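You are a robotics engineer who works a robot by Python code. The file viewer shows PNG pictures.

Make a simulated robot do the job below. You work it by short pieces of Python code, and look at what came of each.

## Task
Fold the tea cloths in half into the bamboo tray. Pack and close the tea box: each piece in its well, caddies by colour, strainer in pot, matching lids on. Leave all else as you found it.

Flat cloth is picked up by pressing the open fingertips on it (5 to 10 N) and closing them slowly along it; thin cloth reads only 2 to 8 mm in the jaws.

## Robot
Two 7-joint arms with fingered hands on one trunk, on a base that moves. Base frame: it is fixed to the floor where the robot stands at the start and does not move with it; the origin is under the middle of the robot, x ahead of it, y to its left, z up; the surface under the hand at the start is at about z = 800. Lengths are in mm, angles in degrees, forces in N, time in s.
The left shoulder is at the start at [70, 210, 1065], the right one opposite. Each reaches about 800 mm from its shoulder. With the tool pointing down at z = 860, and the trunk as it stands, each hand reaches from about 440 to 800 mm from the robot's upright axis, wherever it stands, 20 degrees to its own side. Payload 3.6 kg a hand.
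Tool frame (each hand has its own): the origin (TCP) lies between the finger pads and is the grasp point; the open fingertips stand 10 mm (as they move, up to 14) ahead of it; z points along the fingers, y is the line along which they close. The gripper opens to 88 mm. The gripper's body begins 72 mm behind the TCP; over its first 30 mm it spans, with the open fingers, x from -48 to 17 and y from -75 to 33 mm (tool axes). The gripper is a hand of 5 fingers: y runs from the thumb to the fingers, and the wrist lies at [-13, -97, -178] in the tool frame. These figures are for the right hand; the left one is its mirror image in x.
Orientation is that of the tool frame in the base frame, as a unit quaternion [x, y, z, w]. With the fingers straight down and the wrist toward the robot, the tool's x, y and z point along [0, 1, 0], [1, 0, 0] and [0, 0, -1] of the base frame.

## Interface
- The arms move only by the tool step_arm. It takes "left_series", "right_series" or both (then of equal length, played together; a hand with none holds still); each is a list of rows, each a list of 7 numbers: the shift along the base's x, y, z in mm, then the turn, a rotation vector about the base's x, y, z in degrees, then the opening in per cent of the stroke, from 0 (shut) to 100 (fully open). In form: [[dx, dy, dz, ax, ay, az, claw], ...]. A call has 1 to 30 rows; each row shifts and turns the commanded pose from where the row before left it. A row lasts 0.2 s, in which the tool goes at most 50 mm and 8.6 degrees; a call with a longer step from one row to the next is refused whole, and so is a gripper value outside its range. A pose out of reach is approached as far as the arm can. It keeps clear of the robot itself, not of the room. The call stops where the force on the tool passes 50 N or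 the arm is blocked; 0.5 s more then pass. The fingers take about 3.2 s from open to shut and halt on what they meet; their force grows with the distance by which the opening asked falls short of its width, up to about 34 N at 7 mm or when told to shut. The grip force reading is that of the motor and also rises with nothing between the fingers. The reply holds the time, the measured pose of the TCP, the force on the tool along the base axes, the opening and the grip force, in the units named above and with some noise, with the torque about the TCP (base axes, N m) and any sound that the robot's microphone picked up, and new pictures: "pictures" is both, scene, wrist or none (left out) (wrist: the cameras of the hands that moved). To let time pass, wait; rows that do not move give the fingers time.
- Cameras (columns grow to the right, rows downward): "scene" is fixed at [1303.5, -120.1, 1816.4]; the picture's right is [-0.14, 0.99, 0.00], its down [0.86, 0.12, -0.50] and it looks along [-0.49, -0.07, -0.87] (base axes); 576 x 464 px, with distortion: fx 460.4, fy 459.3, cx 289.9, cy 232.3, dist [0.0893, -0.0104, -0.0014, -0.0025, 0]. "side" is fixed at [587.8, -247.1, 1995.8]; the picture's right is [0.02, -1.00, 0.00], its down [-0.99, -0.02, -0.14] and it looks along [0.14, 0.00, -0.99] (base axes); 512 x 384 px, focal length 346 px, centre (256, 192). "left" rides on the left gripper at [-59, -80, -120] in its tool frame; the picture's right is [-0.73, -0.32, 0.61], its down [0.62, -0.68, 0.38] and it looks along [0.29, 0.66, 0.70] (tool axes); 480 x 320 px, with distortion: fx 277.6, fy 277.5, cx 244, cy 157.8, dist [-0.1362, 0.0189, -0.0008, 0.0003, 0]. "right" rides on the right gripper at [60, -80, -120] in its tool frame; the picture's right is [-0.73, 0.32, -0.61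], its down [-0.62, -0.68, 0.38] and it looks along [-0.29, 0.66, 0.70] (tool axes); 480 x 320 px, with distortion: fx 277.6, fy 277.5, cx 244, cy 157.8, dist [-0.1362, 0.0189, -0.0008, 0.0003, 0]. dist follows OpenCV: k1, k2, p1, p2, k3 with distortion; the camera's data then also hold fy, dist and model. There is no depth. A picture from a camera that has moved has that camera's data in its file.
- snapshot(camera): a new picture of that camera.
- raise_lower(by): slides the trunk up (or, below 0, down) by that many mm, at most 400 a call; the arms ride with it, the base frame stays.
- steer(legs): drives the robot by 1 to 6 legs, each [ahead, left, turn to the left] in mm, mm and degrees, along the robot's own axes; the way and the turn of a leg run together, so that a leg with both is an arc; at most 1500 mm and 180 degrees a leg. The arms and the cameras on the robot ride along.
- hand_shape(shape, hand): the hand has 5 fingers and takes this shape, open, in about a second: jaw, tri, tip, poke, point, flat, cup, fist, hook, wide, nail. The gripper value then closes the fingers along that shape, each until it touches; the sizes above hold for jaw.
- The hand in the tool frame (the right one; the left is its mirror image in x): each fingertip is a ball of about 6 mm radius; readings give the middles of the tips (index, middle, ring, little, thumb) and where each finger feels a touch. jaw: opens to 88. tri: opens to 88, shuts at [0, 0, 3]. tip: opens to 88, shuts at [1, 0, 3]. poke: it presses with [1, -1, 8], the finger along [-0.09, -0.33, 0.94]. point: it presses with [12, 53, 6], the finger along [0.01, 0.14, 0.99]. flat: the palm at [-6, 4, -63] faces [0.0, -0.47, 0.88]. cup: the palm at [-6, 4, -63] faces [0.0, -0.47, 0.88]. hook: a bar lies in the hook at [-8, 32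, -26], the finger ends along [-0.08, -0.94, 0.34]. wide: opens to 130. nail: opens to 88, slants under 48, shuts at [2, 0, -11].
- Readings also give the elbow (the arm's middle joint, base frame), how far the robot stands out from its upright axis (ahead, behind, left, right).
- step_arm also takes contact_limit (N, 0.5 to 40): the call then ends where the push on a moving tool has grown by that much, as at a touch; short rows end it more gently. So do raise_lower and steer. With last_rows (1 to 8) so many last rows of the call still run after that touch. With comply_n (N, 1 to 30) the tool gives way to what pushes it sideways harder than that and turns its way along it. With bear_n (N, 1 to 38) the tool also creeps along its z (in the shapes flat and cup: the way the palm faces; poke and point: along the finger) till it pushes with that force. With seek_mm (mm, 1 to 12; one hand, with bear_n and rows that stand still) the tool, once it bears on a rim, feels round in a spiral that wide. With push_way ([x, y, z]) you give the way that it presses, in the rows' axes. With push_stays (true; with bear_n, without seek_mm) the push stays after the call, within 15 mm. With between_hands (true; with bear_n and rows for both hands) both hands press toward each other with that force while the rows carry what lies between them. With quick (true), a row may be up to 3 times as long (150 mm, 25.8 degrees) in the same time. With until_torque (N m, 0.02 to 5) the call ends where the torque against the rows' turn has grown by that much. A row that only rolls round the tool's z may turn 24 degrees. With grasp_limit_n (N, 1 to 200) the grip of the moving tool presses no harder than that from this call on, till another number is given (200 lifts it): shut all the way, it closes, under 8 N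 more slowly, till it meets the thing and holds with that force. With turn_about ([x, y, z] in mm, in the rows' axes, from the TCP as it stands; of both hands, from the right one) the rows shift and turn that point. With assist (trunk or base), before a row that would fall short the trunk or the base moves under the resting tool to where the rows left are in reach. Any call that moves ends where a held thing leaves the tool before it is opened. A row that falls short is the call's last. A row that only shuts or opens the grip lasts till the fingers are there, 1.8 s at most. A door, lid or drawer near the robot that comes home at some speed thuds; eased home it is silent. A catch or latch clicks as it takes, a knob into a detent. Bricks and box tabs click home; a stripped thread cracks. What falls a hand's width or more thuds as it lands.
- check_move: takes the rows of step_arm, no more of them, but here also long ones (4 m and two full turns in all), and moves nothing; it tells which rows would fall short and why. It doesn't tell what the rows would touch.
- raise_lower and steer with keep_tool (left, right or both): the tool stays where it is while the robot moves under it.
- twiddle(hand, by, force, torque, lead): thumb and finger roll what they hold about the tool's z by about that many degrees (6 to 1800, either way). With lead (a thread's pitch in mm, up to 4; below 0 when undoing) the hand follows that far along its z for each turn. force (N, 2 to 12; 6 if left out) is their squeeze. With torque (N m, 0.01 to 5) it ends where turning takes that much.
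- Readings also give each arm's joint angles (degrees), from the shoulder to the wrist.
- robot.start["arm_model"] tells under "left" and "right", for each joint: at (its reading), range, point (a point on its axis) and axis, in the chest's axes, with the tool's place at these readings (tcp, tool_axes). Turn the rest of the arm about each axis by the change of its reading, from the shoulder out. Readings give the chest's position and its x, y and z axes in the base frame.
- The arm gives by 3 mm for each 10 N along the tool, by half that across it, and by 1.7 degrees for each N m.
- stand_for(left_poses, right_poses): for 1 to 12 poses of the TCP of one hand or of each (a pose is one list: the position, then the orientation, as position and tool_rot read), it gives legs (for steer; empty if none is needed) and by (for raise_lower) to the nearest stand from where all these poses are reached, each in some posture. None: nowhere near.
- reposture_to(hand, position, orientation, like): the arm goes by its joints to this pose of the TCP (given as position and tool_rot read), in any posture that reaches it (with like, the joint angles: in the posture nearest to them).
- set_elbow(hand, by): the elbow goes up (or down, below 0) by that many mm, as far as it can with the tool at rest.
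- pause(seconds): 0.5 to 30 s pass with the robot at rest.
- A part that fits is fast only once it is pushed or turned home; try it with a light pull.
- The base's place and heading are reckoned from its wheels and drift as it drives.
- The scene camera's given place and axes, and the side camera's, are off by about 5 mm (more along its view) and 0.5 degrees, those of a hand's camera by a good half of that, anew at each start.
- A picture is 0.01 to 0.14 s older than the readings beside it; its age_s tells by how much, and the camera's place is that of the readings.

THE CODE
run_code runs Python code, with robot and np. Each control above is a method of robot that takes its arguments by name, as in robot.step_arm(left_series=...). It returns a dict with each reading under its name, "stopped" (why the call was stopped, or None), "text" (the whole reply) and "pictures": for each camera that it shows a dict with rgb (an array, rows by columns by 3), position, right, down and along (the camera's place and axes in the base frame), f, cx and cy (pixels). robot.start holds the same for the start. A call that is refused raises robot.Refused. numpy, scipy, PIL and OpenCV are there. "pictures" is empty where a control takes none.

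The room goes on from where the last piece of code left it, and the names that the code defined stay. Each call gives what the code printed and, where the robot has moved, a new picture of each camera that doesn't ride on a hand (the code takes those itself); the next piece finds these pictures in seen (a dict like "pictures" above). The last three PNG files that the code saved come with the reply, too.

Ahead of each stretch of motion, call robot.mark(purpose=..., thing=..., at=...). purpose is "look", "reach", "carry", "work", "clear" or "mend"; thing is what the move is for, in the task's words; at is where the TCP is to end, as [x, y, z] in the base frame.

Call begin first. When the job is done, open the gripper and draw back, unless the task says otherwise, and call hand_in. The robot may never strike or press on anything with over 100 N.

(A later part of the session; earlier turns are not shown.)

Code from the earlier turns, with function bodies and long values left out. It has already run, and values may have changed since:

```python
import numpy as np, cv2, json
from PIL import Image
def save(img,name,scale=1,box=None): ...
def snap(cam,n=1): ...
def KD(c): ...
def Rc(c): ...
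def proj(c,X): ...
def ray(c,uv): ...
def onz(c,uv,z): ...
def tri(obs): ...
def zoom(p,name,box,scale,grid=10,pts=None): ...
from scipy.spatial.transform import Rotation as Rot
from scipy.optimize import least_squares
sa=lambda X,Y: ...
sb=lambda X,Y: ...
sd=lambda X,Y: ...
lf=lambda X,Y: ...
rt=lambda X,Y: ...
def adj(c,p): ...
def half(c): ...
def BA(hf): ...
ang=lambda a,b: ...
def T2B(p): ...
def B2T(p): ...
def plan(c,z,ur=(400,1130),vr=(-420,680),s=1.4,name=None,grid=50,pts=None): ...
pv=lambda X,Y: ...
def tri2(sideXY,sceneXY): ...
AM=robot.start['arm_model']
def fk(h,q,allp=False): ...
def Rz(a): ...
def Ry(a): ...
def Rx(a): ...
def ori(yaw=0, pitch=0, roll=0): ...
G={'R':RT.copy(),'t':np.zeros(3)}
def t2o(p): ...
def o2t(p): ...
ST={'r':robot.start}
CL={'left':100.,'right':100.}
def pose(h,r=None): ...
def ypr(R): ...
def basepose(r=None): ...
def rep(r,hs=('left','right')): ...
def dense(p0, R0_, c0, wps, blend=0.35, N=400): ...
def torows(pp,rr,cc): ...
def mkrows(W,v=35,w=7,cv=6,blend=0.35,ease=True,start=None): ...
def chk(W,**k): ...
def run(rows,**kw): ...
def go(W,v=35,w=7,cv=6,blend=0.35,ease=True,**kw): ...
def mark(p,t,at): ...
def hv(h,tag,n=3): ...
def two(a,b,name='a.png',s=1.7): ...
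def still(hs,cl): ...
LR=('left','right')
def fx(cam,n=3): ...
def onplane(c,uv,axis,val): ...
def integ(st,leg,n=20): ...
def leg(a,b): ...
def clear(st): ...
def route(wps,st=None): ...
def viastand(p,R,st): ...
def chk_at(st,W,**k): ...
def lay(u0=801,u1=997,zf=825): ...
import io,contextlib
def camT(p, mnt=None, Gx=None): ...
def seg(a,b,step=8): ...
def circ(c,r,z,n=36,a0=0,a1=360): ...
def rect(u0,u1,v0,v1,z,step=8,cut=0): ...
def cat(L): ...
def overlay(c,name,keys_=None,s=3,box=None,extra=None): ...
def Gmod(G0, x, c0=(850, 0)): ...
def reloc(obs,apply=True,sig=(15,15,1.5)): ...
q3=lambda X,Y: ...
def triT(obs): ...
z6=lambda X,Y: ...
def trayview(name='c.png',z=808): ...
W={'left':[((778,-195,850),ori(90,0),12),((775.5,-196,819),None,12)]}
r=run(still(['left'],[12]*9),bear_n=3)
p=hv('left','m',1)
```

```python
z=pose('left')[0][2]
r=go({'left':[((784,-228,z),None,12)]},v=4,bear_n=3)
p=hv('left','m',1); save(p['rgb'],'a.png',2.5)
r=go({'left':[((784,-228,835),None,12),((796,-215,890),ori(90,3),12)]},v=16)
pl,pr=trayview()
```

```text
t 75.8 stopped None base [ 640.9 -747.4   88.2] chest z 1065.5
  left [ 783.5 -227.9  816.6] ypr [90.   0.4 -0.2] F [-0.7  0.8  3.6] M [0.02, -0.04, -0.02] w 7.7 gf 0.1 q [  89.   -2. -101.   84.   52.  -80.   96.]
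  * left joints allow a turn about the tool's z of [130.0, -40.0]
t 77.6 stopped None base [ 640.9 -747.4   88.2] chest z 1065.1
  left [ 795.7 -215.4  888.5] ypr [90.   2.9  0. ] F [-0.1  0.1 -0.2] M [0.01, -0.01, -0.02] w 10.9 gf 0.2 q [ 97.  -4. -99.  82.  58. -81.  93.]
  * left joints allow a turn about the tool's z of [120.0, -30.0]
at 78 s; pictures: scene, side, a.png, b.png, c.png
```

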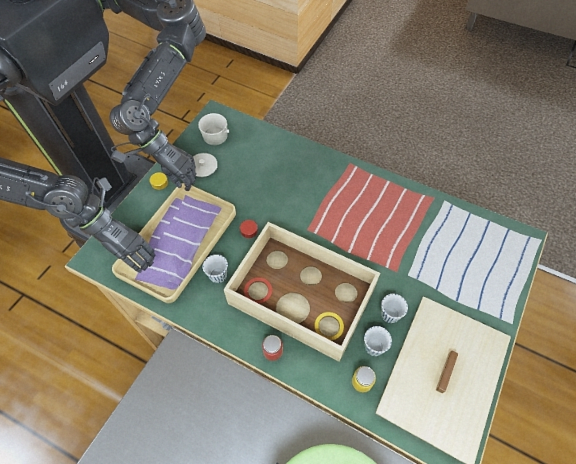

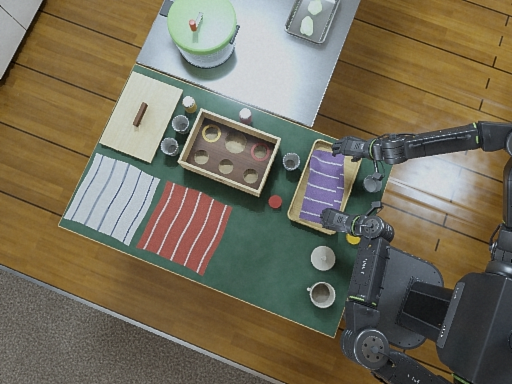

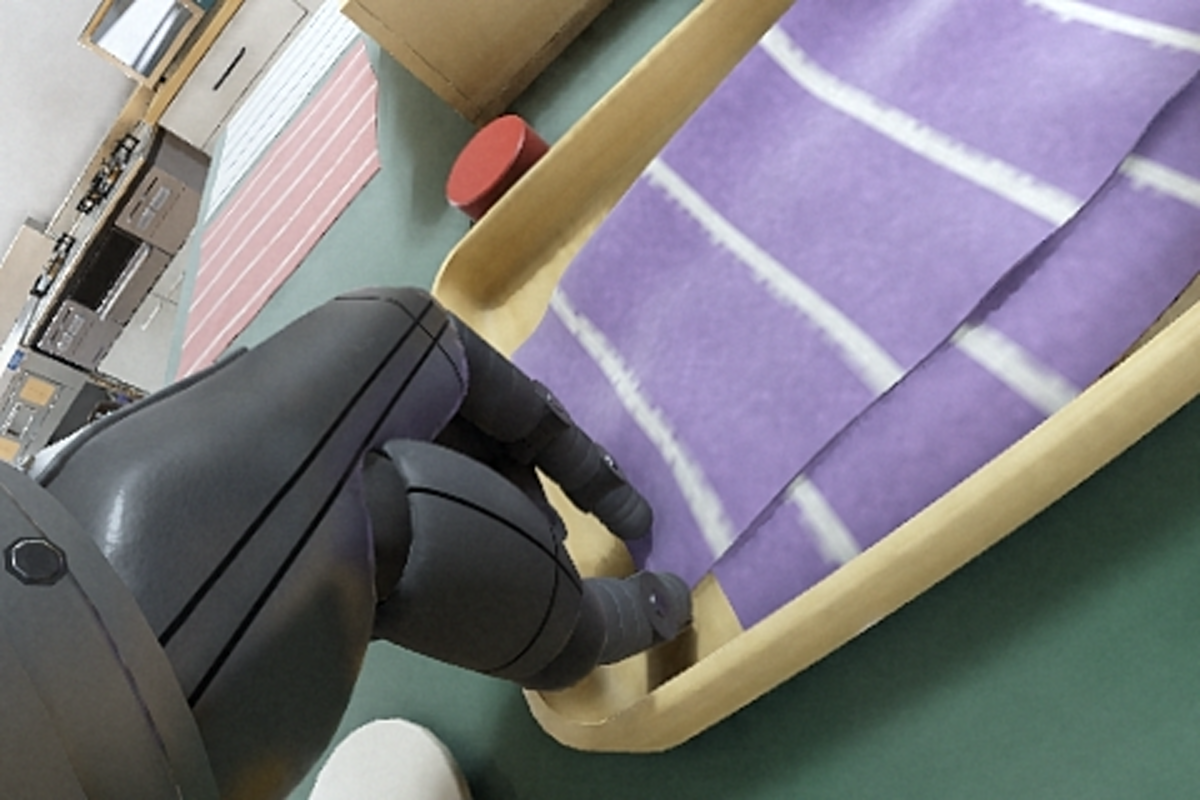

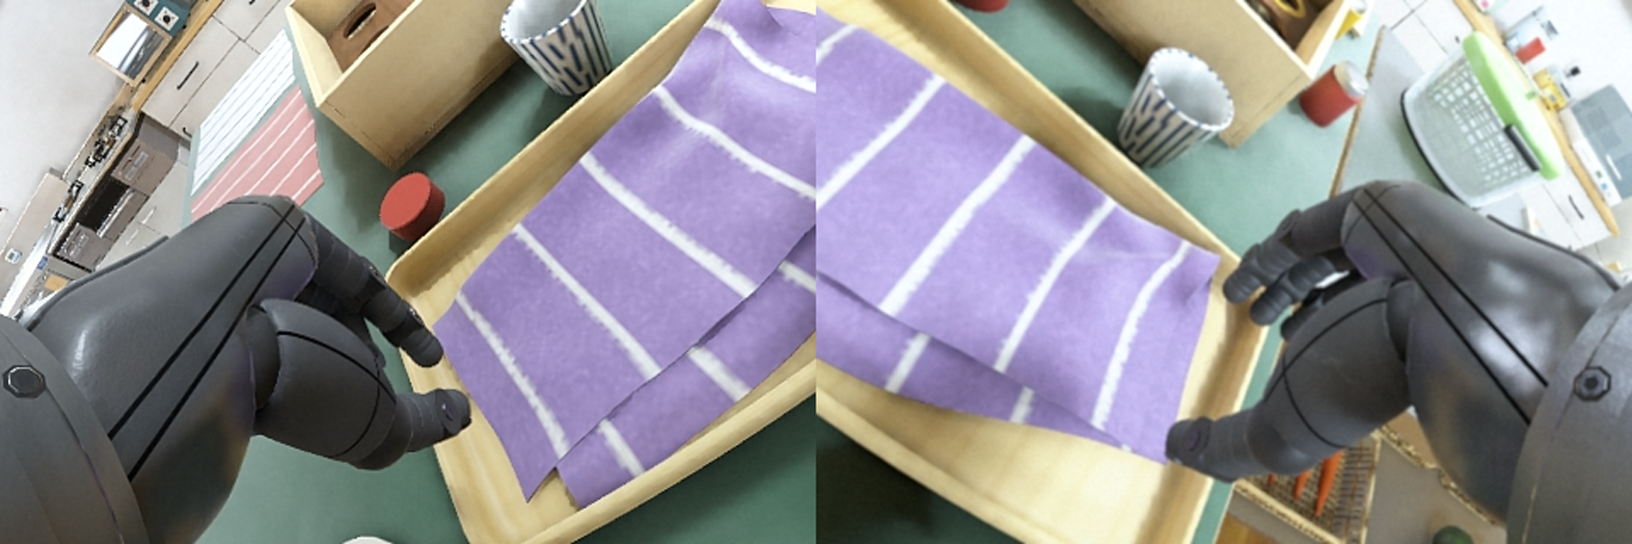

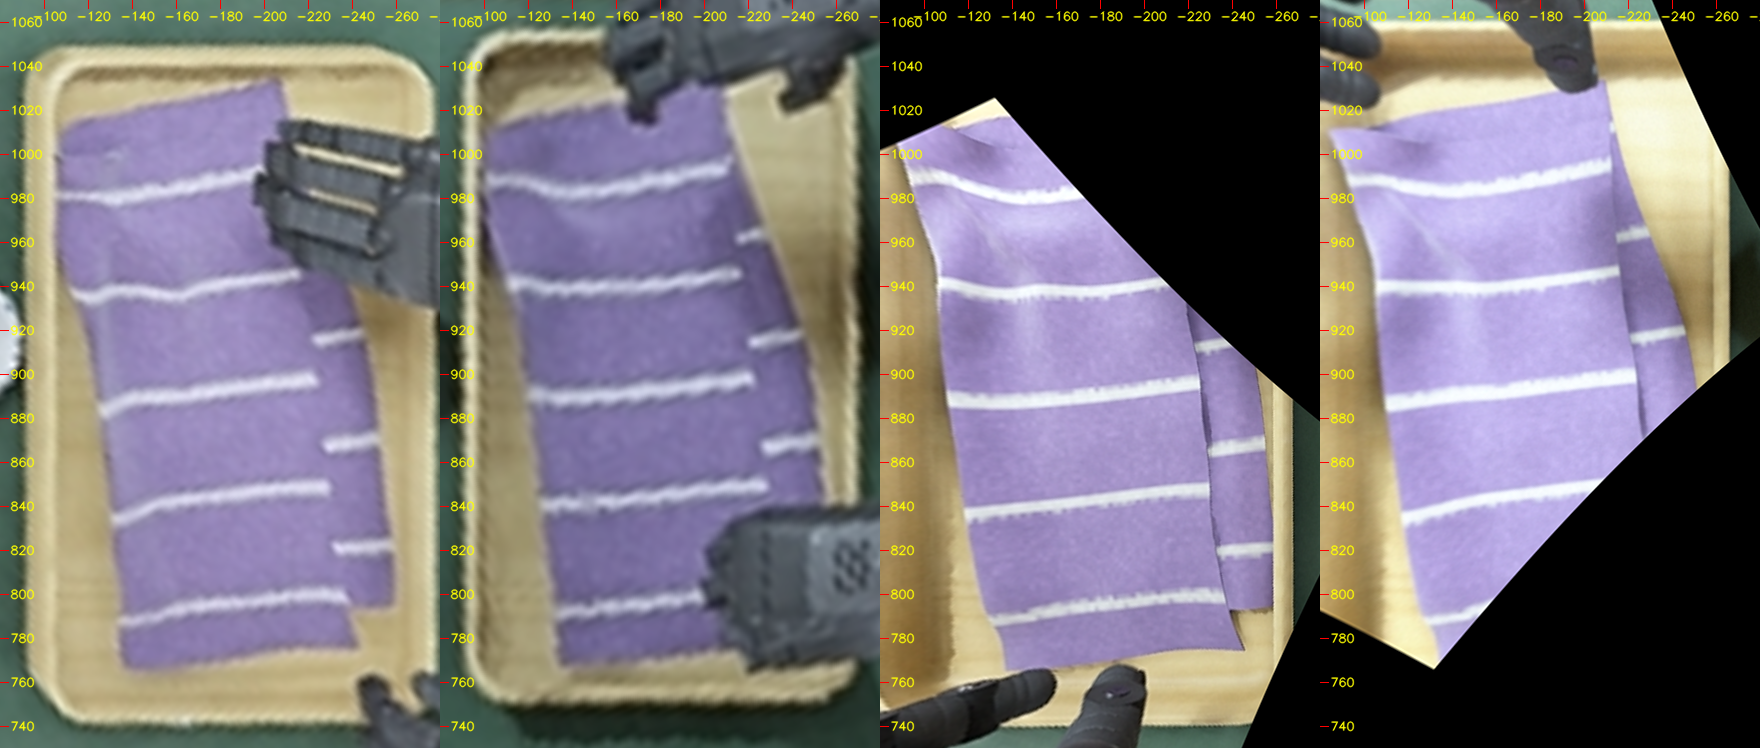

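```python
def q(st,W,**k):
    f=io.StringIO()
    with contextlib.redirect_stdout(f): chk_at(st,W,**k)
    t=f.getvalue(); t='\n'.join(l for l in t.split('\n') if 'fingertips at the last' not in l)
    print(st,np.round(clear(st)),t.strip())
def pick(vc):
    return {'left':[((598,vc+100,950),ori(0,2),40),((598,vc+100,808),ori(0,2),40),((598,vc+100,1015),ori(0,2),0)],'right':[((593,vc-100,950),ori(0,2),40),((593,vc-100,808),ori(0,2),40),((593,vc-100,1015),ori(0,2),0)]}
for st in [(30,0,20),(40,80,20),(50,120,20),(40,150,15),(40,200,15),(40,200,25),(50,60,30)]:
    q(st,pick(215))
def ik(h,p,R,st,q0=None,chz=None,wq=0.02):
    # table-frame pose from stand st=(u,v,heading)
    chz=chz or ST['r']['chest position'][2]
    M=Rz(-st[2]);pc=M@(np.array(p,float)-[st[0],st[1],chz])-[6,-1.6,0];Rc_=M@R
    q0=np.array(ST['r'][h+'_joint angles'] if q0 is None else q0,float);rg=np.array(AM[h]['range'])
    def res(x):
        P,Rt=fk(h,x);return np.r_[P-pc,np.degrees(Rot.from_matrix(Rt@Rc_.T).as_rotvec())*4,wq*(x-q0)]
    s=least_squares(res,np.clip(q0,rg[:,0]+1.1,rg[:,1]-1.1),bounds=(rg[:,0]+1,rg[:,1]-1))
    return s.x,np.linalg.norm(s.fun[:6])
for h in LR:
    print(h,ik(h,*pose(h),basepose()),ST['r'][h+'_joint angles'])
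print(ik('right',*pose('right'),basepose(),q0=[90,20,-90,80,50,-70,80]))
```

```text
(30, 0, 20) [114. 584.] 20 rows: right hand would fall short: row 8, 9, 10, 11, 12, 18, 19 (row 8: joint 1, 2 at its end (1 is at the shoulder); short by 7.0 mm and 1.0 degrees; another posture of the arm reaches the last pose; with assist the robot looks for a place from which the rows are in reach)
(40, 80, 20) [104. 645.] 18 rows: every row is in reach
(50, 120, 20) [ 94. 680.] 17 rows: every row is in reach
(40, 150, 15) [111. 691.] 17 rows: every row is in reach
(40, 200, 15) [111. 729.] 17 rows: every row is in reach
(40, 200, 25) [ 98. 737.] 17 rows: every row is in reach
(50, 60, 30) [ 84. 654.] 17 rows: every row is in reach
left (array([  98.78162513,   -5.04189935, -100.95724594,   81.26241686,
         60.13409747,  -80.        ,   93.62113609]), np.float64(0.000904643978072062)) [97.4, -3.9, -98.9, 81.7, 58.2, -81.4, 92.7]
right (array([-41.41516292, 125.7369642 ,  22.90336503, 102.84538837,
        83.37177406, -31.26164368,  46.06758386]), np.float64(0.0003434352339314501)) [-41.8, 126.8, 23.7, 102.3, 83.9, -31.2, 46.1]
(array([ 89.61075846,  70.29231611, -89.61264401, 102.8535192 ,
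        68.71786304, -58.50930384,  36.58531883]), np.float64(0.011550444207252089))
at 78 s; pictures: scene, side
```

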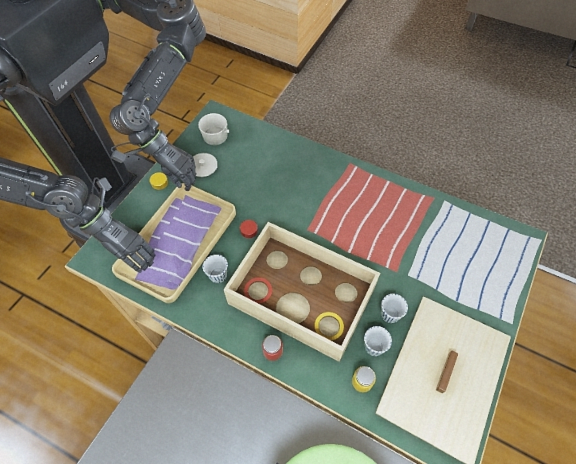

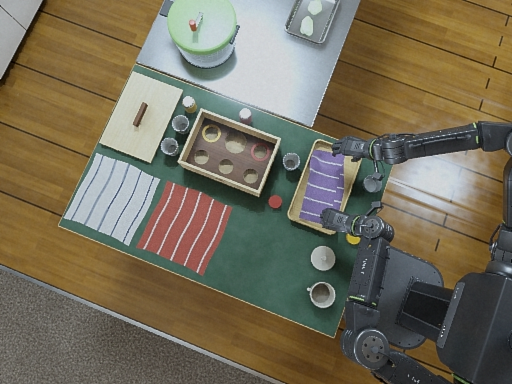

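```python
A=(35,120,18)
q(A,pick(215))
mark('reach','red tea cloth',(596,215,812))
r=rep(robot.hand_shape(shape='tip',hand='right'),['right']); CL['right']=100
W={'left':[(*viastand((598,315,945),ori(0,1.8),A),42)],'right':[(*viastand((593,115,945),ori(0,1.8),A),42)]}
r=go(W,v=25,cv=8)
legs=route([(360,-810,72),(5,-470,28),A])
r=rep(robot.steer(legs=legs))
print(r['left_fingertips'],r['right_fingertips'])
pl=hv('left','A2');pr=hv('right','A2')
overlay(camT(pl),'a.png');overlay(camT(pr),'b.png');
```

```text
(35, 120, 18) [112. 668.] 17 rows: every row is in reach
t 78.5 stopped None base [ 640.9 -747.4   88.2] chest z 1065.1
  right [ 999.8 -194.6  889.1] ypr [90.2  0.5 -0. ] F [0.4 1.  0.1] M [-0.09, 0.1, 0.02] w 81.4 gf 0.1 q [-42. 127.  24. 102.  84. -31.  46.]
t 81.2 stopped None base [ 640.9 -747.4   88.2] chest z 1066.0
  left [ 648.7 -151.9  945.7] ypr [70.5  1.7 -0.1] F [ 0.2 -0.  -0.2] M [0.03, -0.01, 0.0] w 36.4 gf 0.0 q [ 107.   24. -104.   92.   73.  -59.   58.]
  right [ 833.9 -224.5  944.7] ypr [69.9  1.3  0.1] F [0.2 0.5 0.3] M [-0.06, 0.06, -0.01] w 33.2 gf 0.0 q [-47. 143.  48. 116.  74. -65.  97.]
  * left joints allow a turn about the tool's z of [90.0, -80.0]
  * right joints allow a turn about the tool's z of [20.0, -130.0]
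[-110.  267.  -16.] clear [104. 675.]
[ 33. 503. -44.] clear [151. 340.]
[258. 532. -10.] clear [112. 359.]
t 89.2 stopped None base [ 41.  149.6  15.2] chest z 1066.0
  left [613.  316.8 945. ] ypr [-2.   1.8 -0.1] F [ 0.1 -0.3  0.4] M [0.05, 0.02, 0.01] w 36.4 gf 0.1 q [ 107.   24. -104.   92.   73.  -59.   58.]
  right [599.2 117.7 944.6] ypr [-2.5  1.5 -0. ] F [ 0.7 -0.2 -0.2] M [0.05, 0.06, 0.02] w 35.9 gf 0.1 q [-47. 143.  48. 116.  74. -65.  97.]
[[-0.2, 25.2, 2.9], [7.2, -2.8, -38.8], [20.8, -5.5, -45.8], [30.7, -6.5, -50.8], [0.2, -26.1, 3.2]] [[0.3, 23.8, 3.0], [-7.3, -2.9, -40.7], [-21.0, -5.6, -46.7], [-31.1, -7.0, -51.2], [-0.3, -24.3, 2.8]]
at 89 s; pictures: scene, side, a.png, b.png
```

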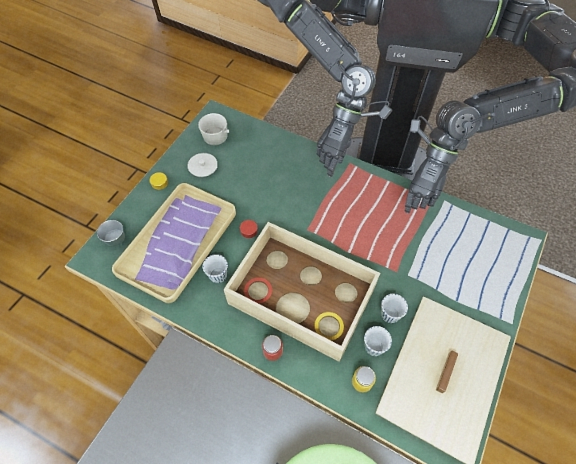

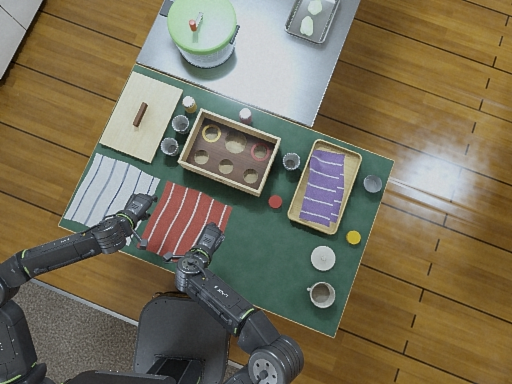

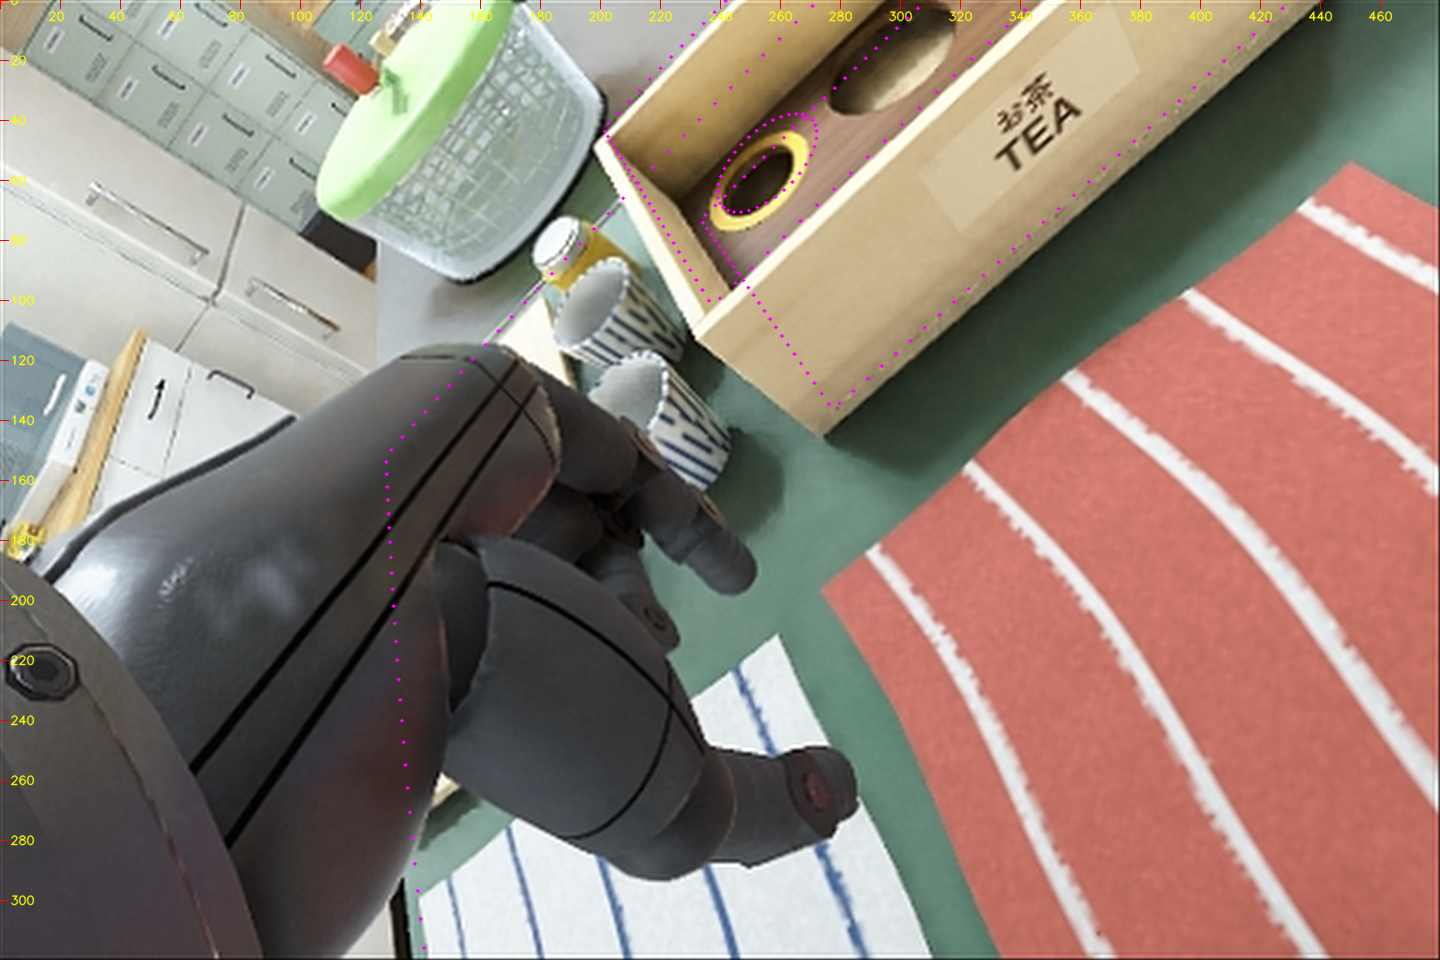

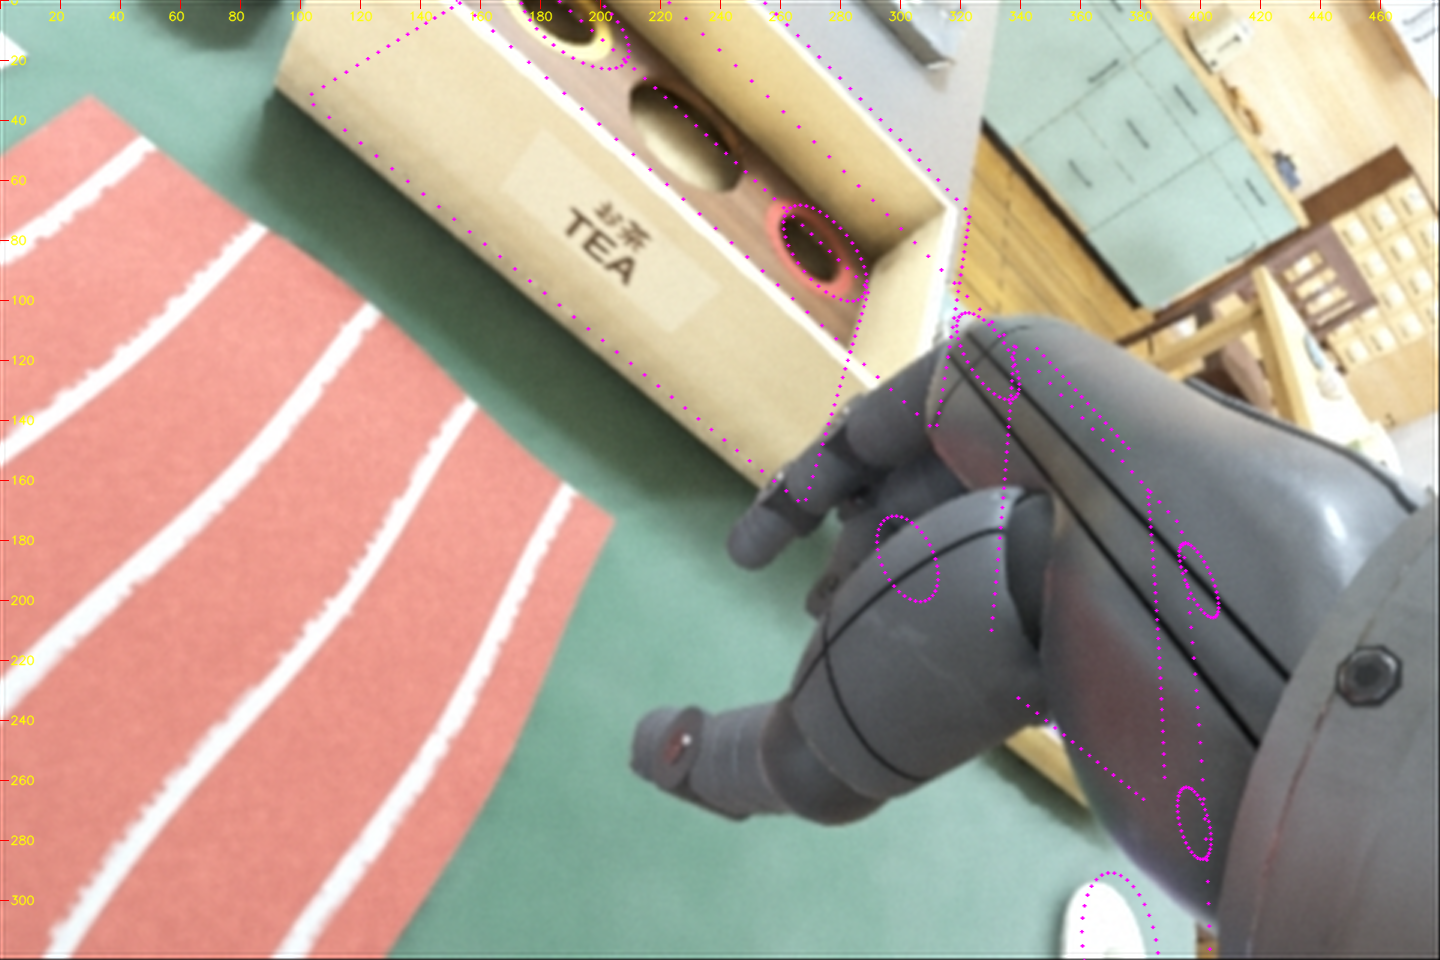

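```python
reloc([(pl,'BNL',q3(694,339)),(pl,'BFL',q3(594,146)),(pl,'bNL',q3(824,437)),(pl,'RFL',q3(821,591)),(pl,'RFR',q3(1352,161)),(pl,'WFR',q3(778,634)),
 (pr,'BFR',q3(958,205)),(pr,'bNL',q3(273,84)),(pr,'RFR',q3(615,519)),(pr,'RFL',q3(91,94))])
rep(ST['r'])
r=go({'left':[((598,315,850),ori(0,0),42),((598,315,813),ori(0,0),42)],'right':[((593,115,850),ori(0,0),42),((593,115,813),ori(0,0),42)]},v=25)
M0={h:np.array(r[h+'_torque']) for h in LR}
r=run(still(LR,[42]*7),bear_n=9)
for h in LR: print(h,(np.array(r[h+'_torque'])-M0[h])@G['R'],r[h+'_fingertips'])
two(hv('left','press2',1),hv('right','press2',1),'b.png')
```

```text
drift [  8.42 -11.2    0.36] res [ 0.2 -1.  -0.6  0.1 -1.8 -0.5 -0.7 -0.2 -0.4 -1.4 -1.   0.  -0.4  0.8
 -0.2  0.6  0.1  1.  -2.4  1.3]
t 89.2 stopped None base [ 48.5 133.3  15.5] chest z 1066.0
  left [619.4 304.1 945. ] ypr [-1.6  1.8 -0.1] F [ 0.1 -0.3  0.4] M [0.05, 0.02, 0.01] w 36.4 gf 0.1 q [ 107.   24. -104.   92.   73.  -59.   58.]
  right [606.9 105.  944.6] ypr [-2.1  1.5 -0. ] F [ 0.7 -0.2 -0.2] M [0.05, 0.06, 0.02] w 35.9 gf 0.1 q [-47. 143.  48. 116.  74. -65.  97.]
t 91.4 stopped None base [ 48.6 133.5  15.5] chest z 1065.9
  left [598.  314.8 813.4] ypr [-0.2  0.1  0.2] F [ 0.1 -0.3  0.4] M [0.07, 0.02, 0.02] w 36.4 gf 0.1 q [  95.   26. -110.   96.   56.  -53.   70.]
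  right [592.9 114.7 812.7] ypr [-0.1  0.3 -0.1] F [ 0.5 -0.6  0.3] M [0.09, 0.06, 0.05] w 35.9 gf 0.1 q [-65. 147.  44. 117.  53. -61. 113.]
  * left joints allow a turn about the tool's z of [100.0, -90.0]
  * right joints allow a turn about the tool's z of [0.0, -50.0]
t 93.4 stopped None base [ 48.6 133.5  15.5] chest z 1066.0
  left [597.4 315.  810.8] ypr [-0.2  0.3  0.2] F [1.1 1.1 9.3] M [0.08, 0.1, 0.02] w 35.5 gf 0.0 q [  95.   25. -110.   95.   56.  -53.   70.]
  right [592.3 115.  810.4] ypr [-0.2  0.3  0.1] F [ 0.4 -2.2  9.9] M [0.08, -0.01, 0.02] w 34.2 gf 0.0 q [-65. 147.  44. 116.  53. -61. 113.]
  * left_mean force [0.36, 0.47, 7.8]
  * right_mean force [0.32, -1.45, 7.59]
  * left joints allow a turn about the tool's z of [100.0, -90.0]
  * right joints allow a turn about the tool's z of [0.0, -50.0]
left [-0.01815763  0.07855126  0.        ] [[-0.2, 24.3, 3.9], [7.2, -2.8, -38.8], [20.8, -5.5, -45.8], [30.7, -6.5, -50.8], [0.2, -26.1, 3.2]]
right [ 0.01471437 -0.06916276 -0.03      ] [[-0.1, 23.5, 4.4], [-7.3, -2.9, -40.7], [-21.0, -5.6, -46.7], [-31.1, -7.0, -51.2], [0.1, -23.8, 2.8]]
at 93 s; pictures: scene, side, b.png
```

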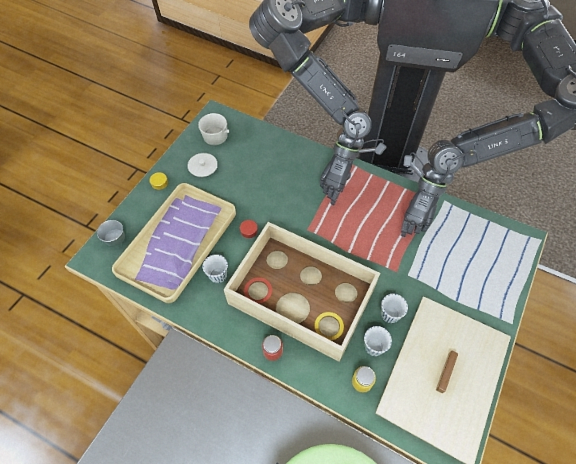

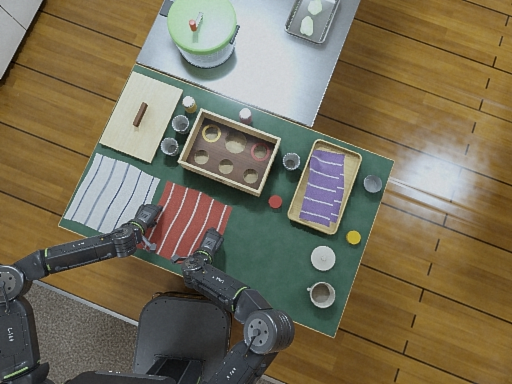

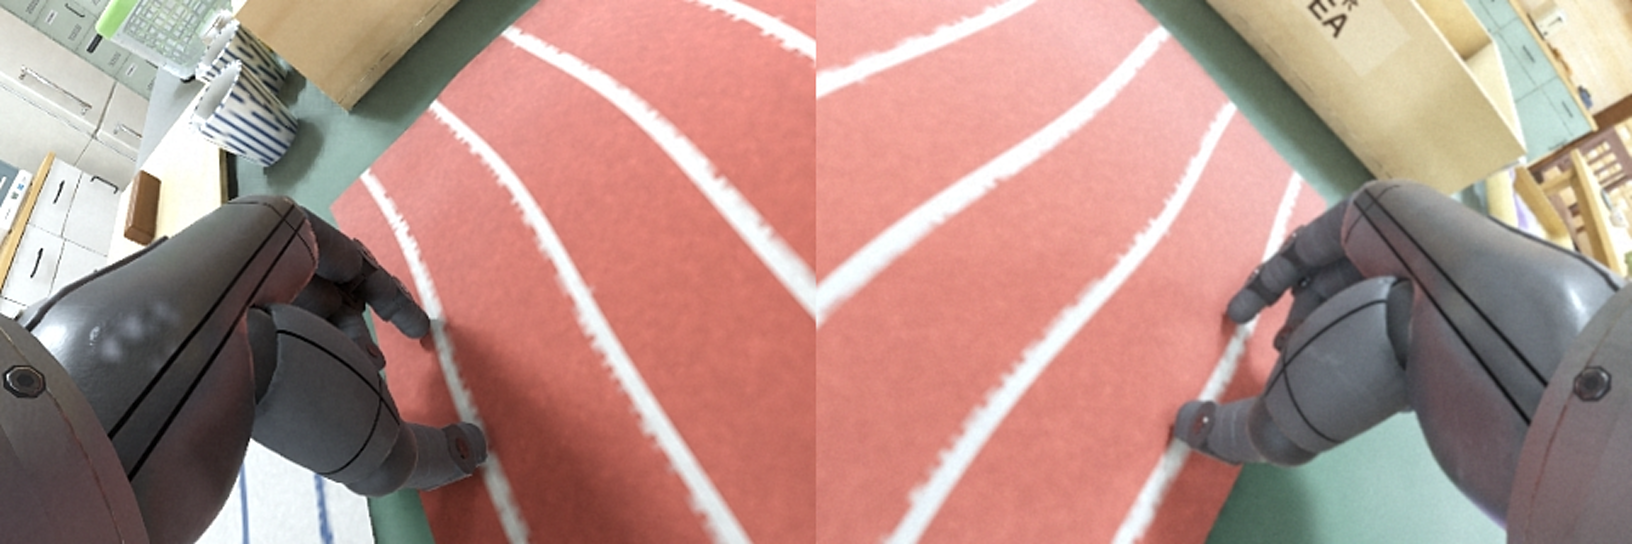

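```python
mark('work','red tea cloth',(596,215,810))
r=run(still(LR,[0,0,0]),bear_n=9)
for h in LR: print(h,r[h+'_fingertips'])
two(hv('left','pinch2',1),hv('right','pinch2',1),'b.png')
a=plan(fx('scene'),802,ur=(440,760),vr=(50,380),s=2.6,grid=20);b=plan(fx('side'),802,ur=(440,760),vr=(50,380),s=2.6,grid=20)
Image.fromarray(np.hstack([a,b])).save('a.png')
```

```text
t 94.8 stopped stopped in row 1 (right hand): the held thing left the tool; the commanded pose is now the measured one base [ 48.6 133.5  15.5] chest z 1065.8
  left [596.5 314.1 809.9] ypr [-0.2 -0.3  0.2] F [ 0.3 -0.2  0.4] M [0.05, 0.01, 0.01] w 11.9 gf 34.2 q [  95.   25. -110.   95.   56.  -54.   70.]
  right [593.5 114.9 807.9] ypr [-0.1  0.2  0. ] F [-0.2 -0.4  2.3] M [-0.03, -0.07, 0.01] w 6.8 gf 0.0 q [-66. 147.  44. 116.  52. -61. 113.]
  * left joints allow a turn about the tool's z of [100.0, -90.0]
  * right joints allow a turn about the tool's z of [0.0, -50.0]
  * stopped in row 1 (right hand) the held thing left the tool; the commanded pose is now the measured one
left [[-5.3, -14.2, -10.9], [6.3, -1.8, -44.5], [20.2, -6.0, -50.9], [29.8, -7.8, -54.5], [3.4, 9.4, -9.1]]
right [[2.6, 0.2, 1.1], [-7.3, -2.9, -40.7], [-20.5, -5.0, -47.4], [-30.2, -6.9, -52.1], [-4.6, -1.4, -0.1]]
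at 97 s; pictures: scene, side, b.png, a.png
```

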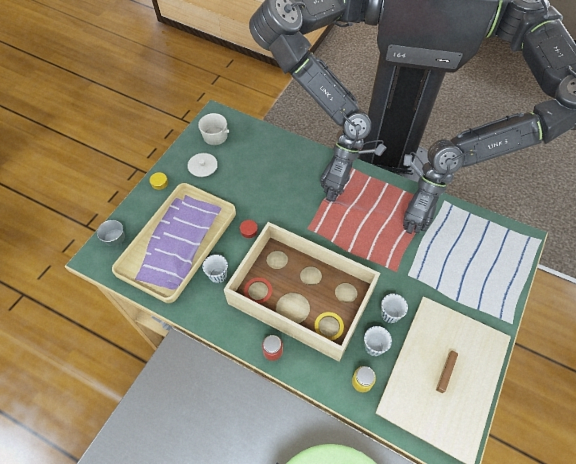

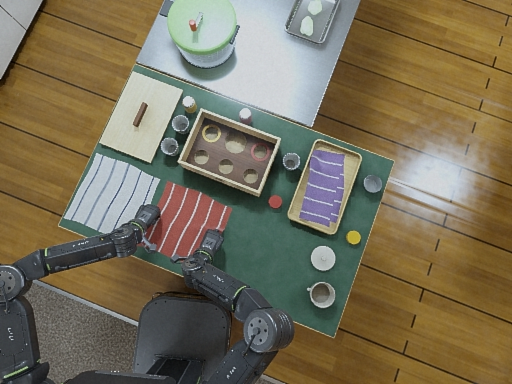

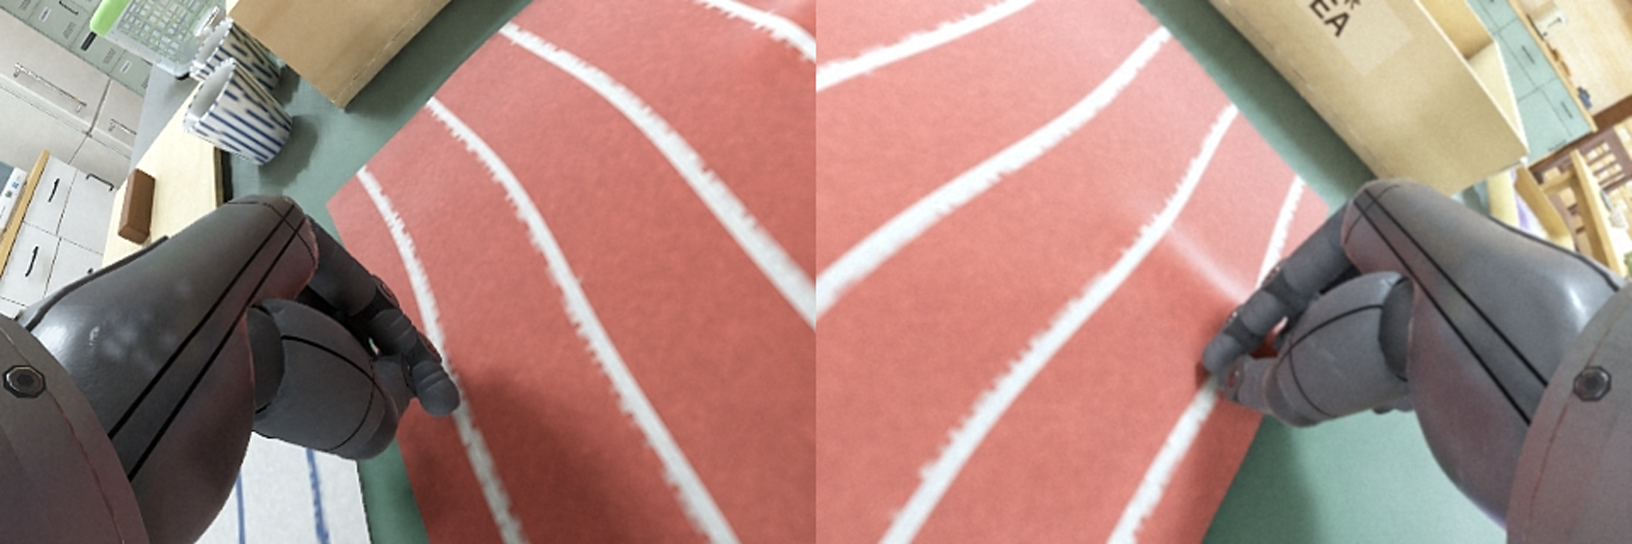

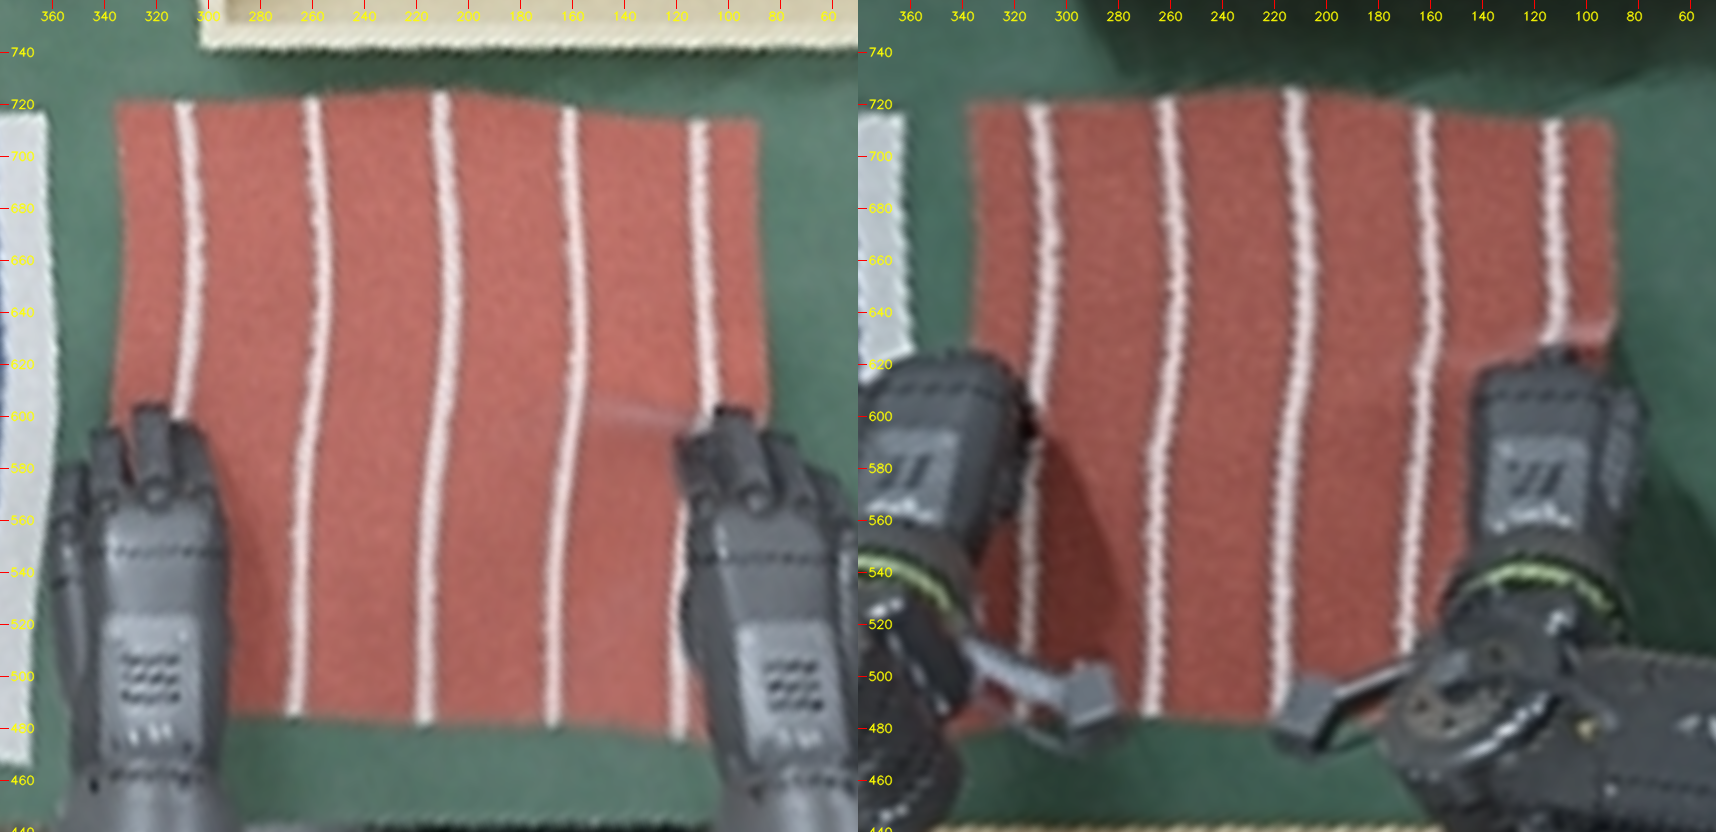

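```python
mark('mend','red tea cloth',(602,311,811))
r=go({'left':[((601,311,830),ori(0,0),50)],'right':[((595,116,830),ori(0,0),50)]},v=8,cv=10)
for h in LR:
    r=robot.hand_shape(shape='tri',hand=h); CL[h]=100
ST['r']=r
r=go({'left':[((602,311,813),ori(0,0),50)],'right':[((595,117,820),ori(0,0),50)]},v=8,cv=6)
print(r['left_fingertips'],r['right_fingertips'])
M0={h:np.array(r[h+'_torque']) for h in LR}
r=run(still(['left'],[50]*7),bear_n=8,grasp_limit_n=6)
for h in ['left']: print(h,(np.array(r[h+'_torque'])-M0[h])@G['R'],r[h+'_fingertips'])
```

```text
t 99.1 stopped None base [ 48.6 133.5  15.5] chest z 1065.9
  left [600.4 311.1 829.9] ypr [-0.2 -0.2  0.1] F [-0.1 -0.6  0.1] M [0.05, -0.04, 0.04] w 43.5 gf 0.1 q [  96.   25. -109.   95.   59.  -55.   68.]
  right [594.2 116.4 828.9] ypr [-0.1  0.2  0. ] F [ 0.2 -0.3  0.1] M [0.04, 0.01, 0.01] w 42.3 gf 0.1 q [-63. 146.  45. 117.  56. -61. 111.]
  * left joints allow a turn about the tool's z of [100.0, -90.0]
  * right joints allow a turn about the tool's z of [0.0, -50.0]
t 103.9 stopped None base [ 48.6 133.5  15.5] chest z 1065.9
  left [601.8 311.  813.7] ypr [ 0.2 -0.1 -0.3] F [-0.4  0.2  0.5] M [-0.01, -0.02, 0.0] w 44.5 gf 0.1 q [  94.   25. -109.   94.   56.  -54.   70.]
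  right [595.7 117.3 820.1] ypr [-0.1 -0.3 -0.2] F [-0.1  0.6  0.4] M [-0.07, 0.04, -0.03] w 43.7 gf 0.1 q [-64. 147.  45. 116.  56. -61. 111.]
  * left joints allow a turn about the tool's z of [100.0, -90.0]
  * right joints allow a turn about the tool's z of [0.0, -50.0]
[[-7.5, 29.4, 3.7], [7.1, 28.5, 3.1], [21.7, -6.1, -46.2], [29.6, -6.9, -52.2], [-0.5, -29.7, 2.4]] [[6.9, 27.8, 2.8], [-7.2, 28.4, 3.7], [-20.5, -5.7, -46.2], [-29.6, -7.2, -52.0], [0.2, -28.6, 2.3]]
t 105.5 stopped None base [ 48.6 133.5  15.5] chest z 1066.0
  left [602.  310.4 810.7] ypr [ 0.2  0.3 -0.4] F [ 0.5 -0.1  9.7] M [0.1, 0.09, 0.0] w 44.4 gf 0.1 q [  94.   25. -109.   94.   56.  -54.   70.]
  * left_mean force [0.29, 0.0, 6.09]
  * right_mean force [0.15, 0.33, 0.34]
  * left joints allow a turn about the tool's z of [100.0, -90.0]
left [0.06539756 0.14114942 0.        ] [[-7.0, 28.3, 3.0], [7.1, 28.5, 3.1], [21.7, -6.1, -46.2], [29.6, -6.9, -52.2], [-0.1, -29.4, 2.9]]
at 106 s; pictures: scene, side
```

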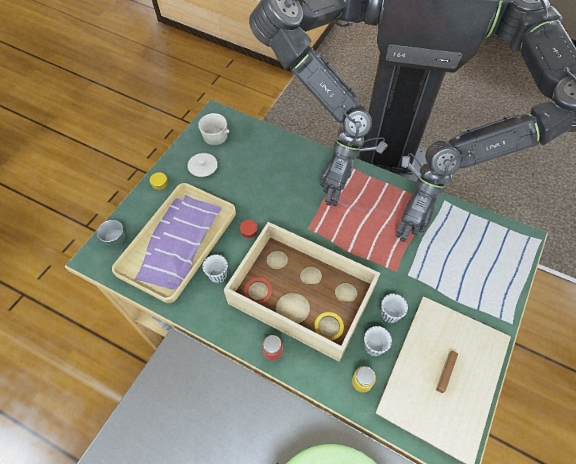

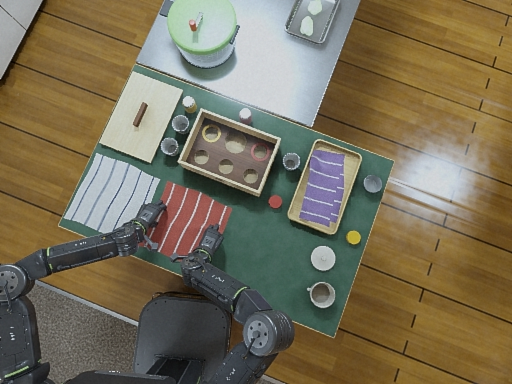

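```python
mark('work','red tea cloth',(602,311,810))
wv=G['R']@np.array([0,0.6,0])
rows={'left':[[0,0,0,*map(float,wv),50]]+still(['left'],[50,0,0,0])['left']}
r=run(rows,bear_n=8,grasp_limit_n=6); print(r['left_fingertips'])
def clothview(vr,hs=LR):
    two(hv('left','pinch',1),hv('right','pinch',1),'b.png')
    a=plan(fx('scene'),802,ur=(440,760),vr=vr,s=2.6,grid=20);b=plan(fx('side'),802,ur=(440,760),vr=vr,s=2.6,grid=20)
    Image.fromarray(np.hstack([a,b])).save('a.png')
clothview((50,380))
```

```text
t 109.1 stopped stopped in row 5 (left hand): the held thing left the tool; the commanded pose is now the measured one base [ 48.6 133.5  15.5] chest z 1065.8
  left [603.4 310.2 811.3] ypr [ 0.2 -0.1 -0.1] F [ 1.1 -0.2  2.1] M [0.0, -0.05, -0.02] w 13.9 gf 0.2 q [  94.   24. -109.   94.   56.  -54.   70.]
  * left_mean force [0.91, 0.36, 7.87]
  * right_mean force [0.19, 0.28, 0.32]
  * left joints allow a turn about the tool's z of [100.0, -90.0]
  * stopped in row 5 (left hand) the held thing left the tool; the commanded pose is now the measured one
[[-7.5, 15.9, 2.8], [7.0, 20.8, 4.3], [21.7, -6.1, -46.2], [29.6, -6.9, -52.2], [-0.2, -7.8, 2.6]]
at 109 s; pictures: scene, side, b.png, a.png
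```

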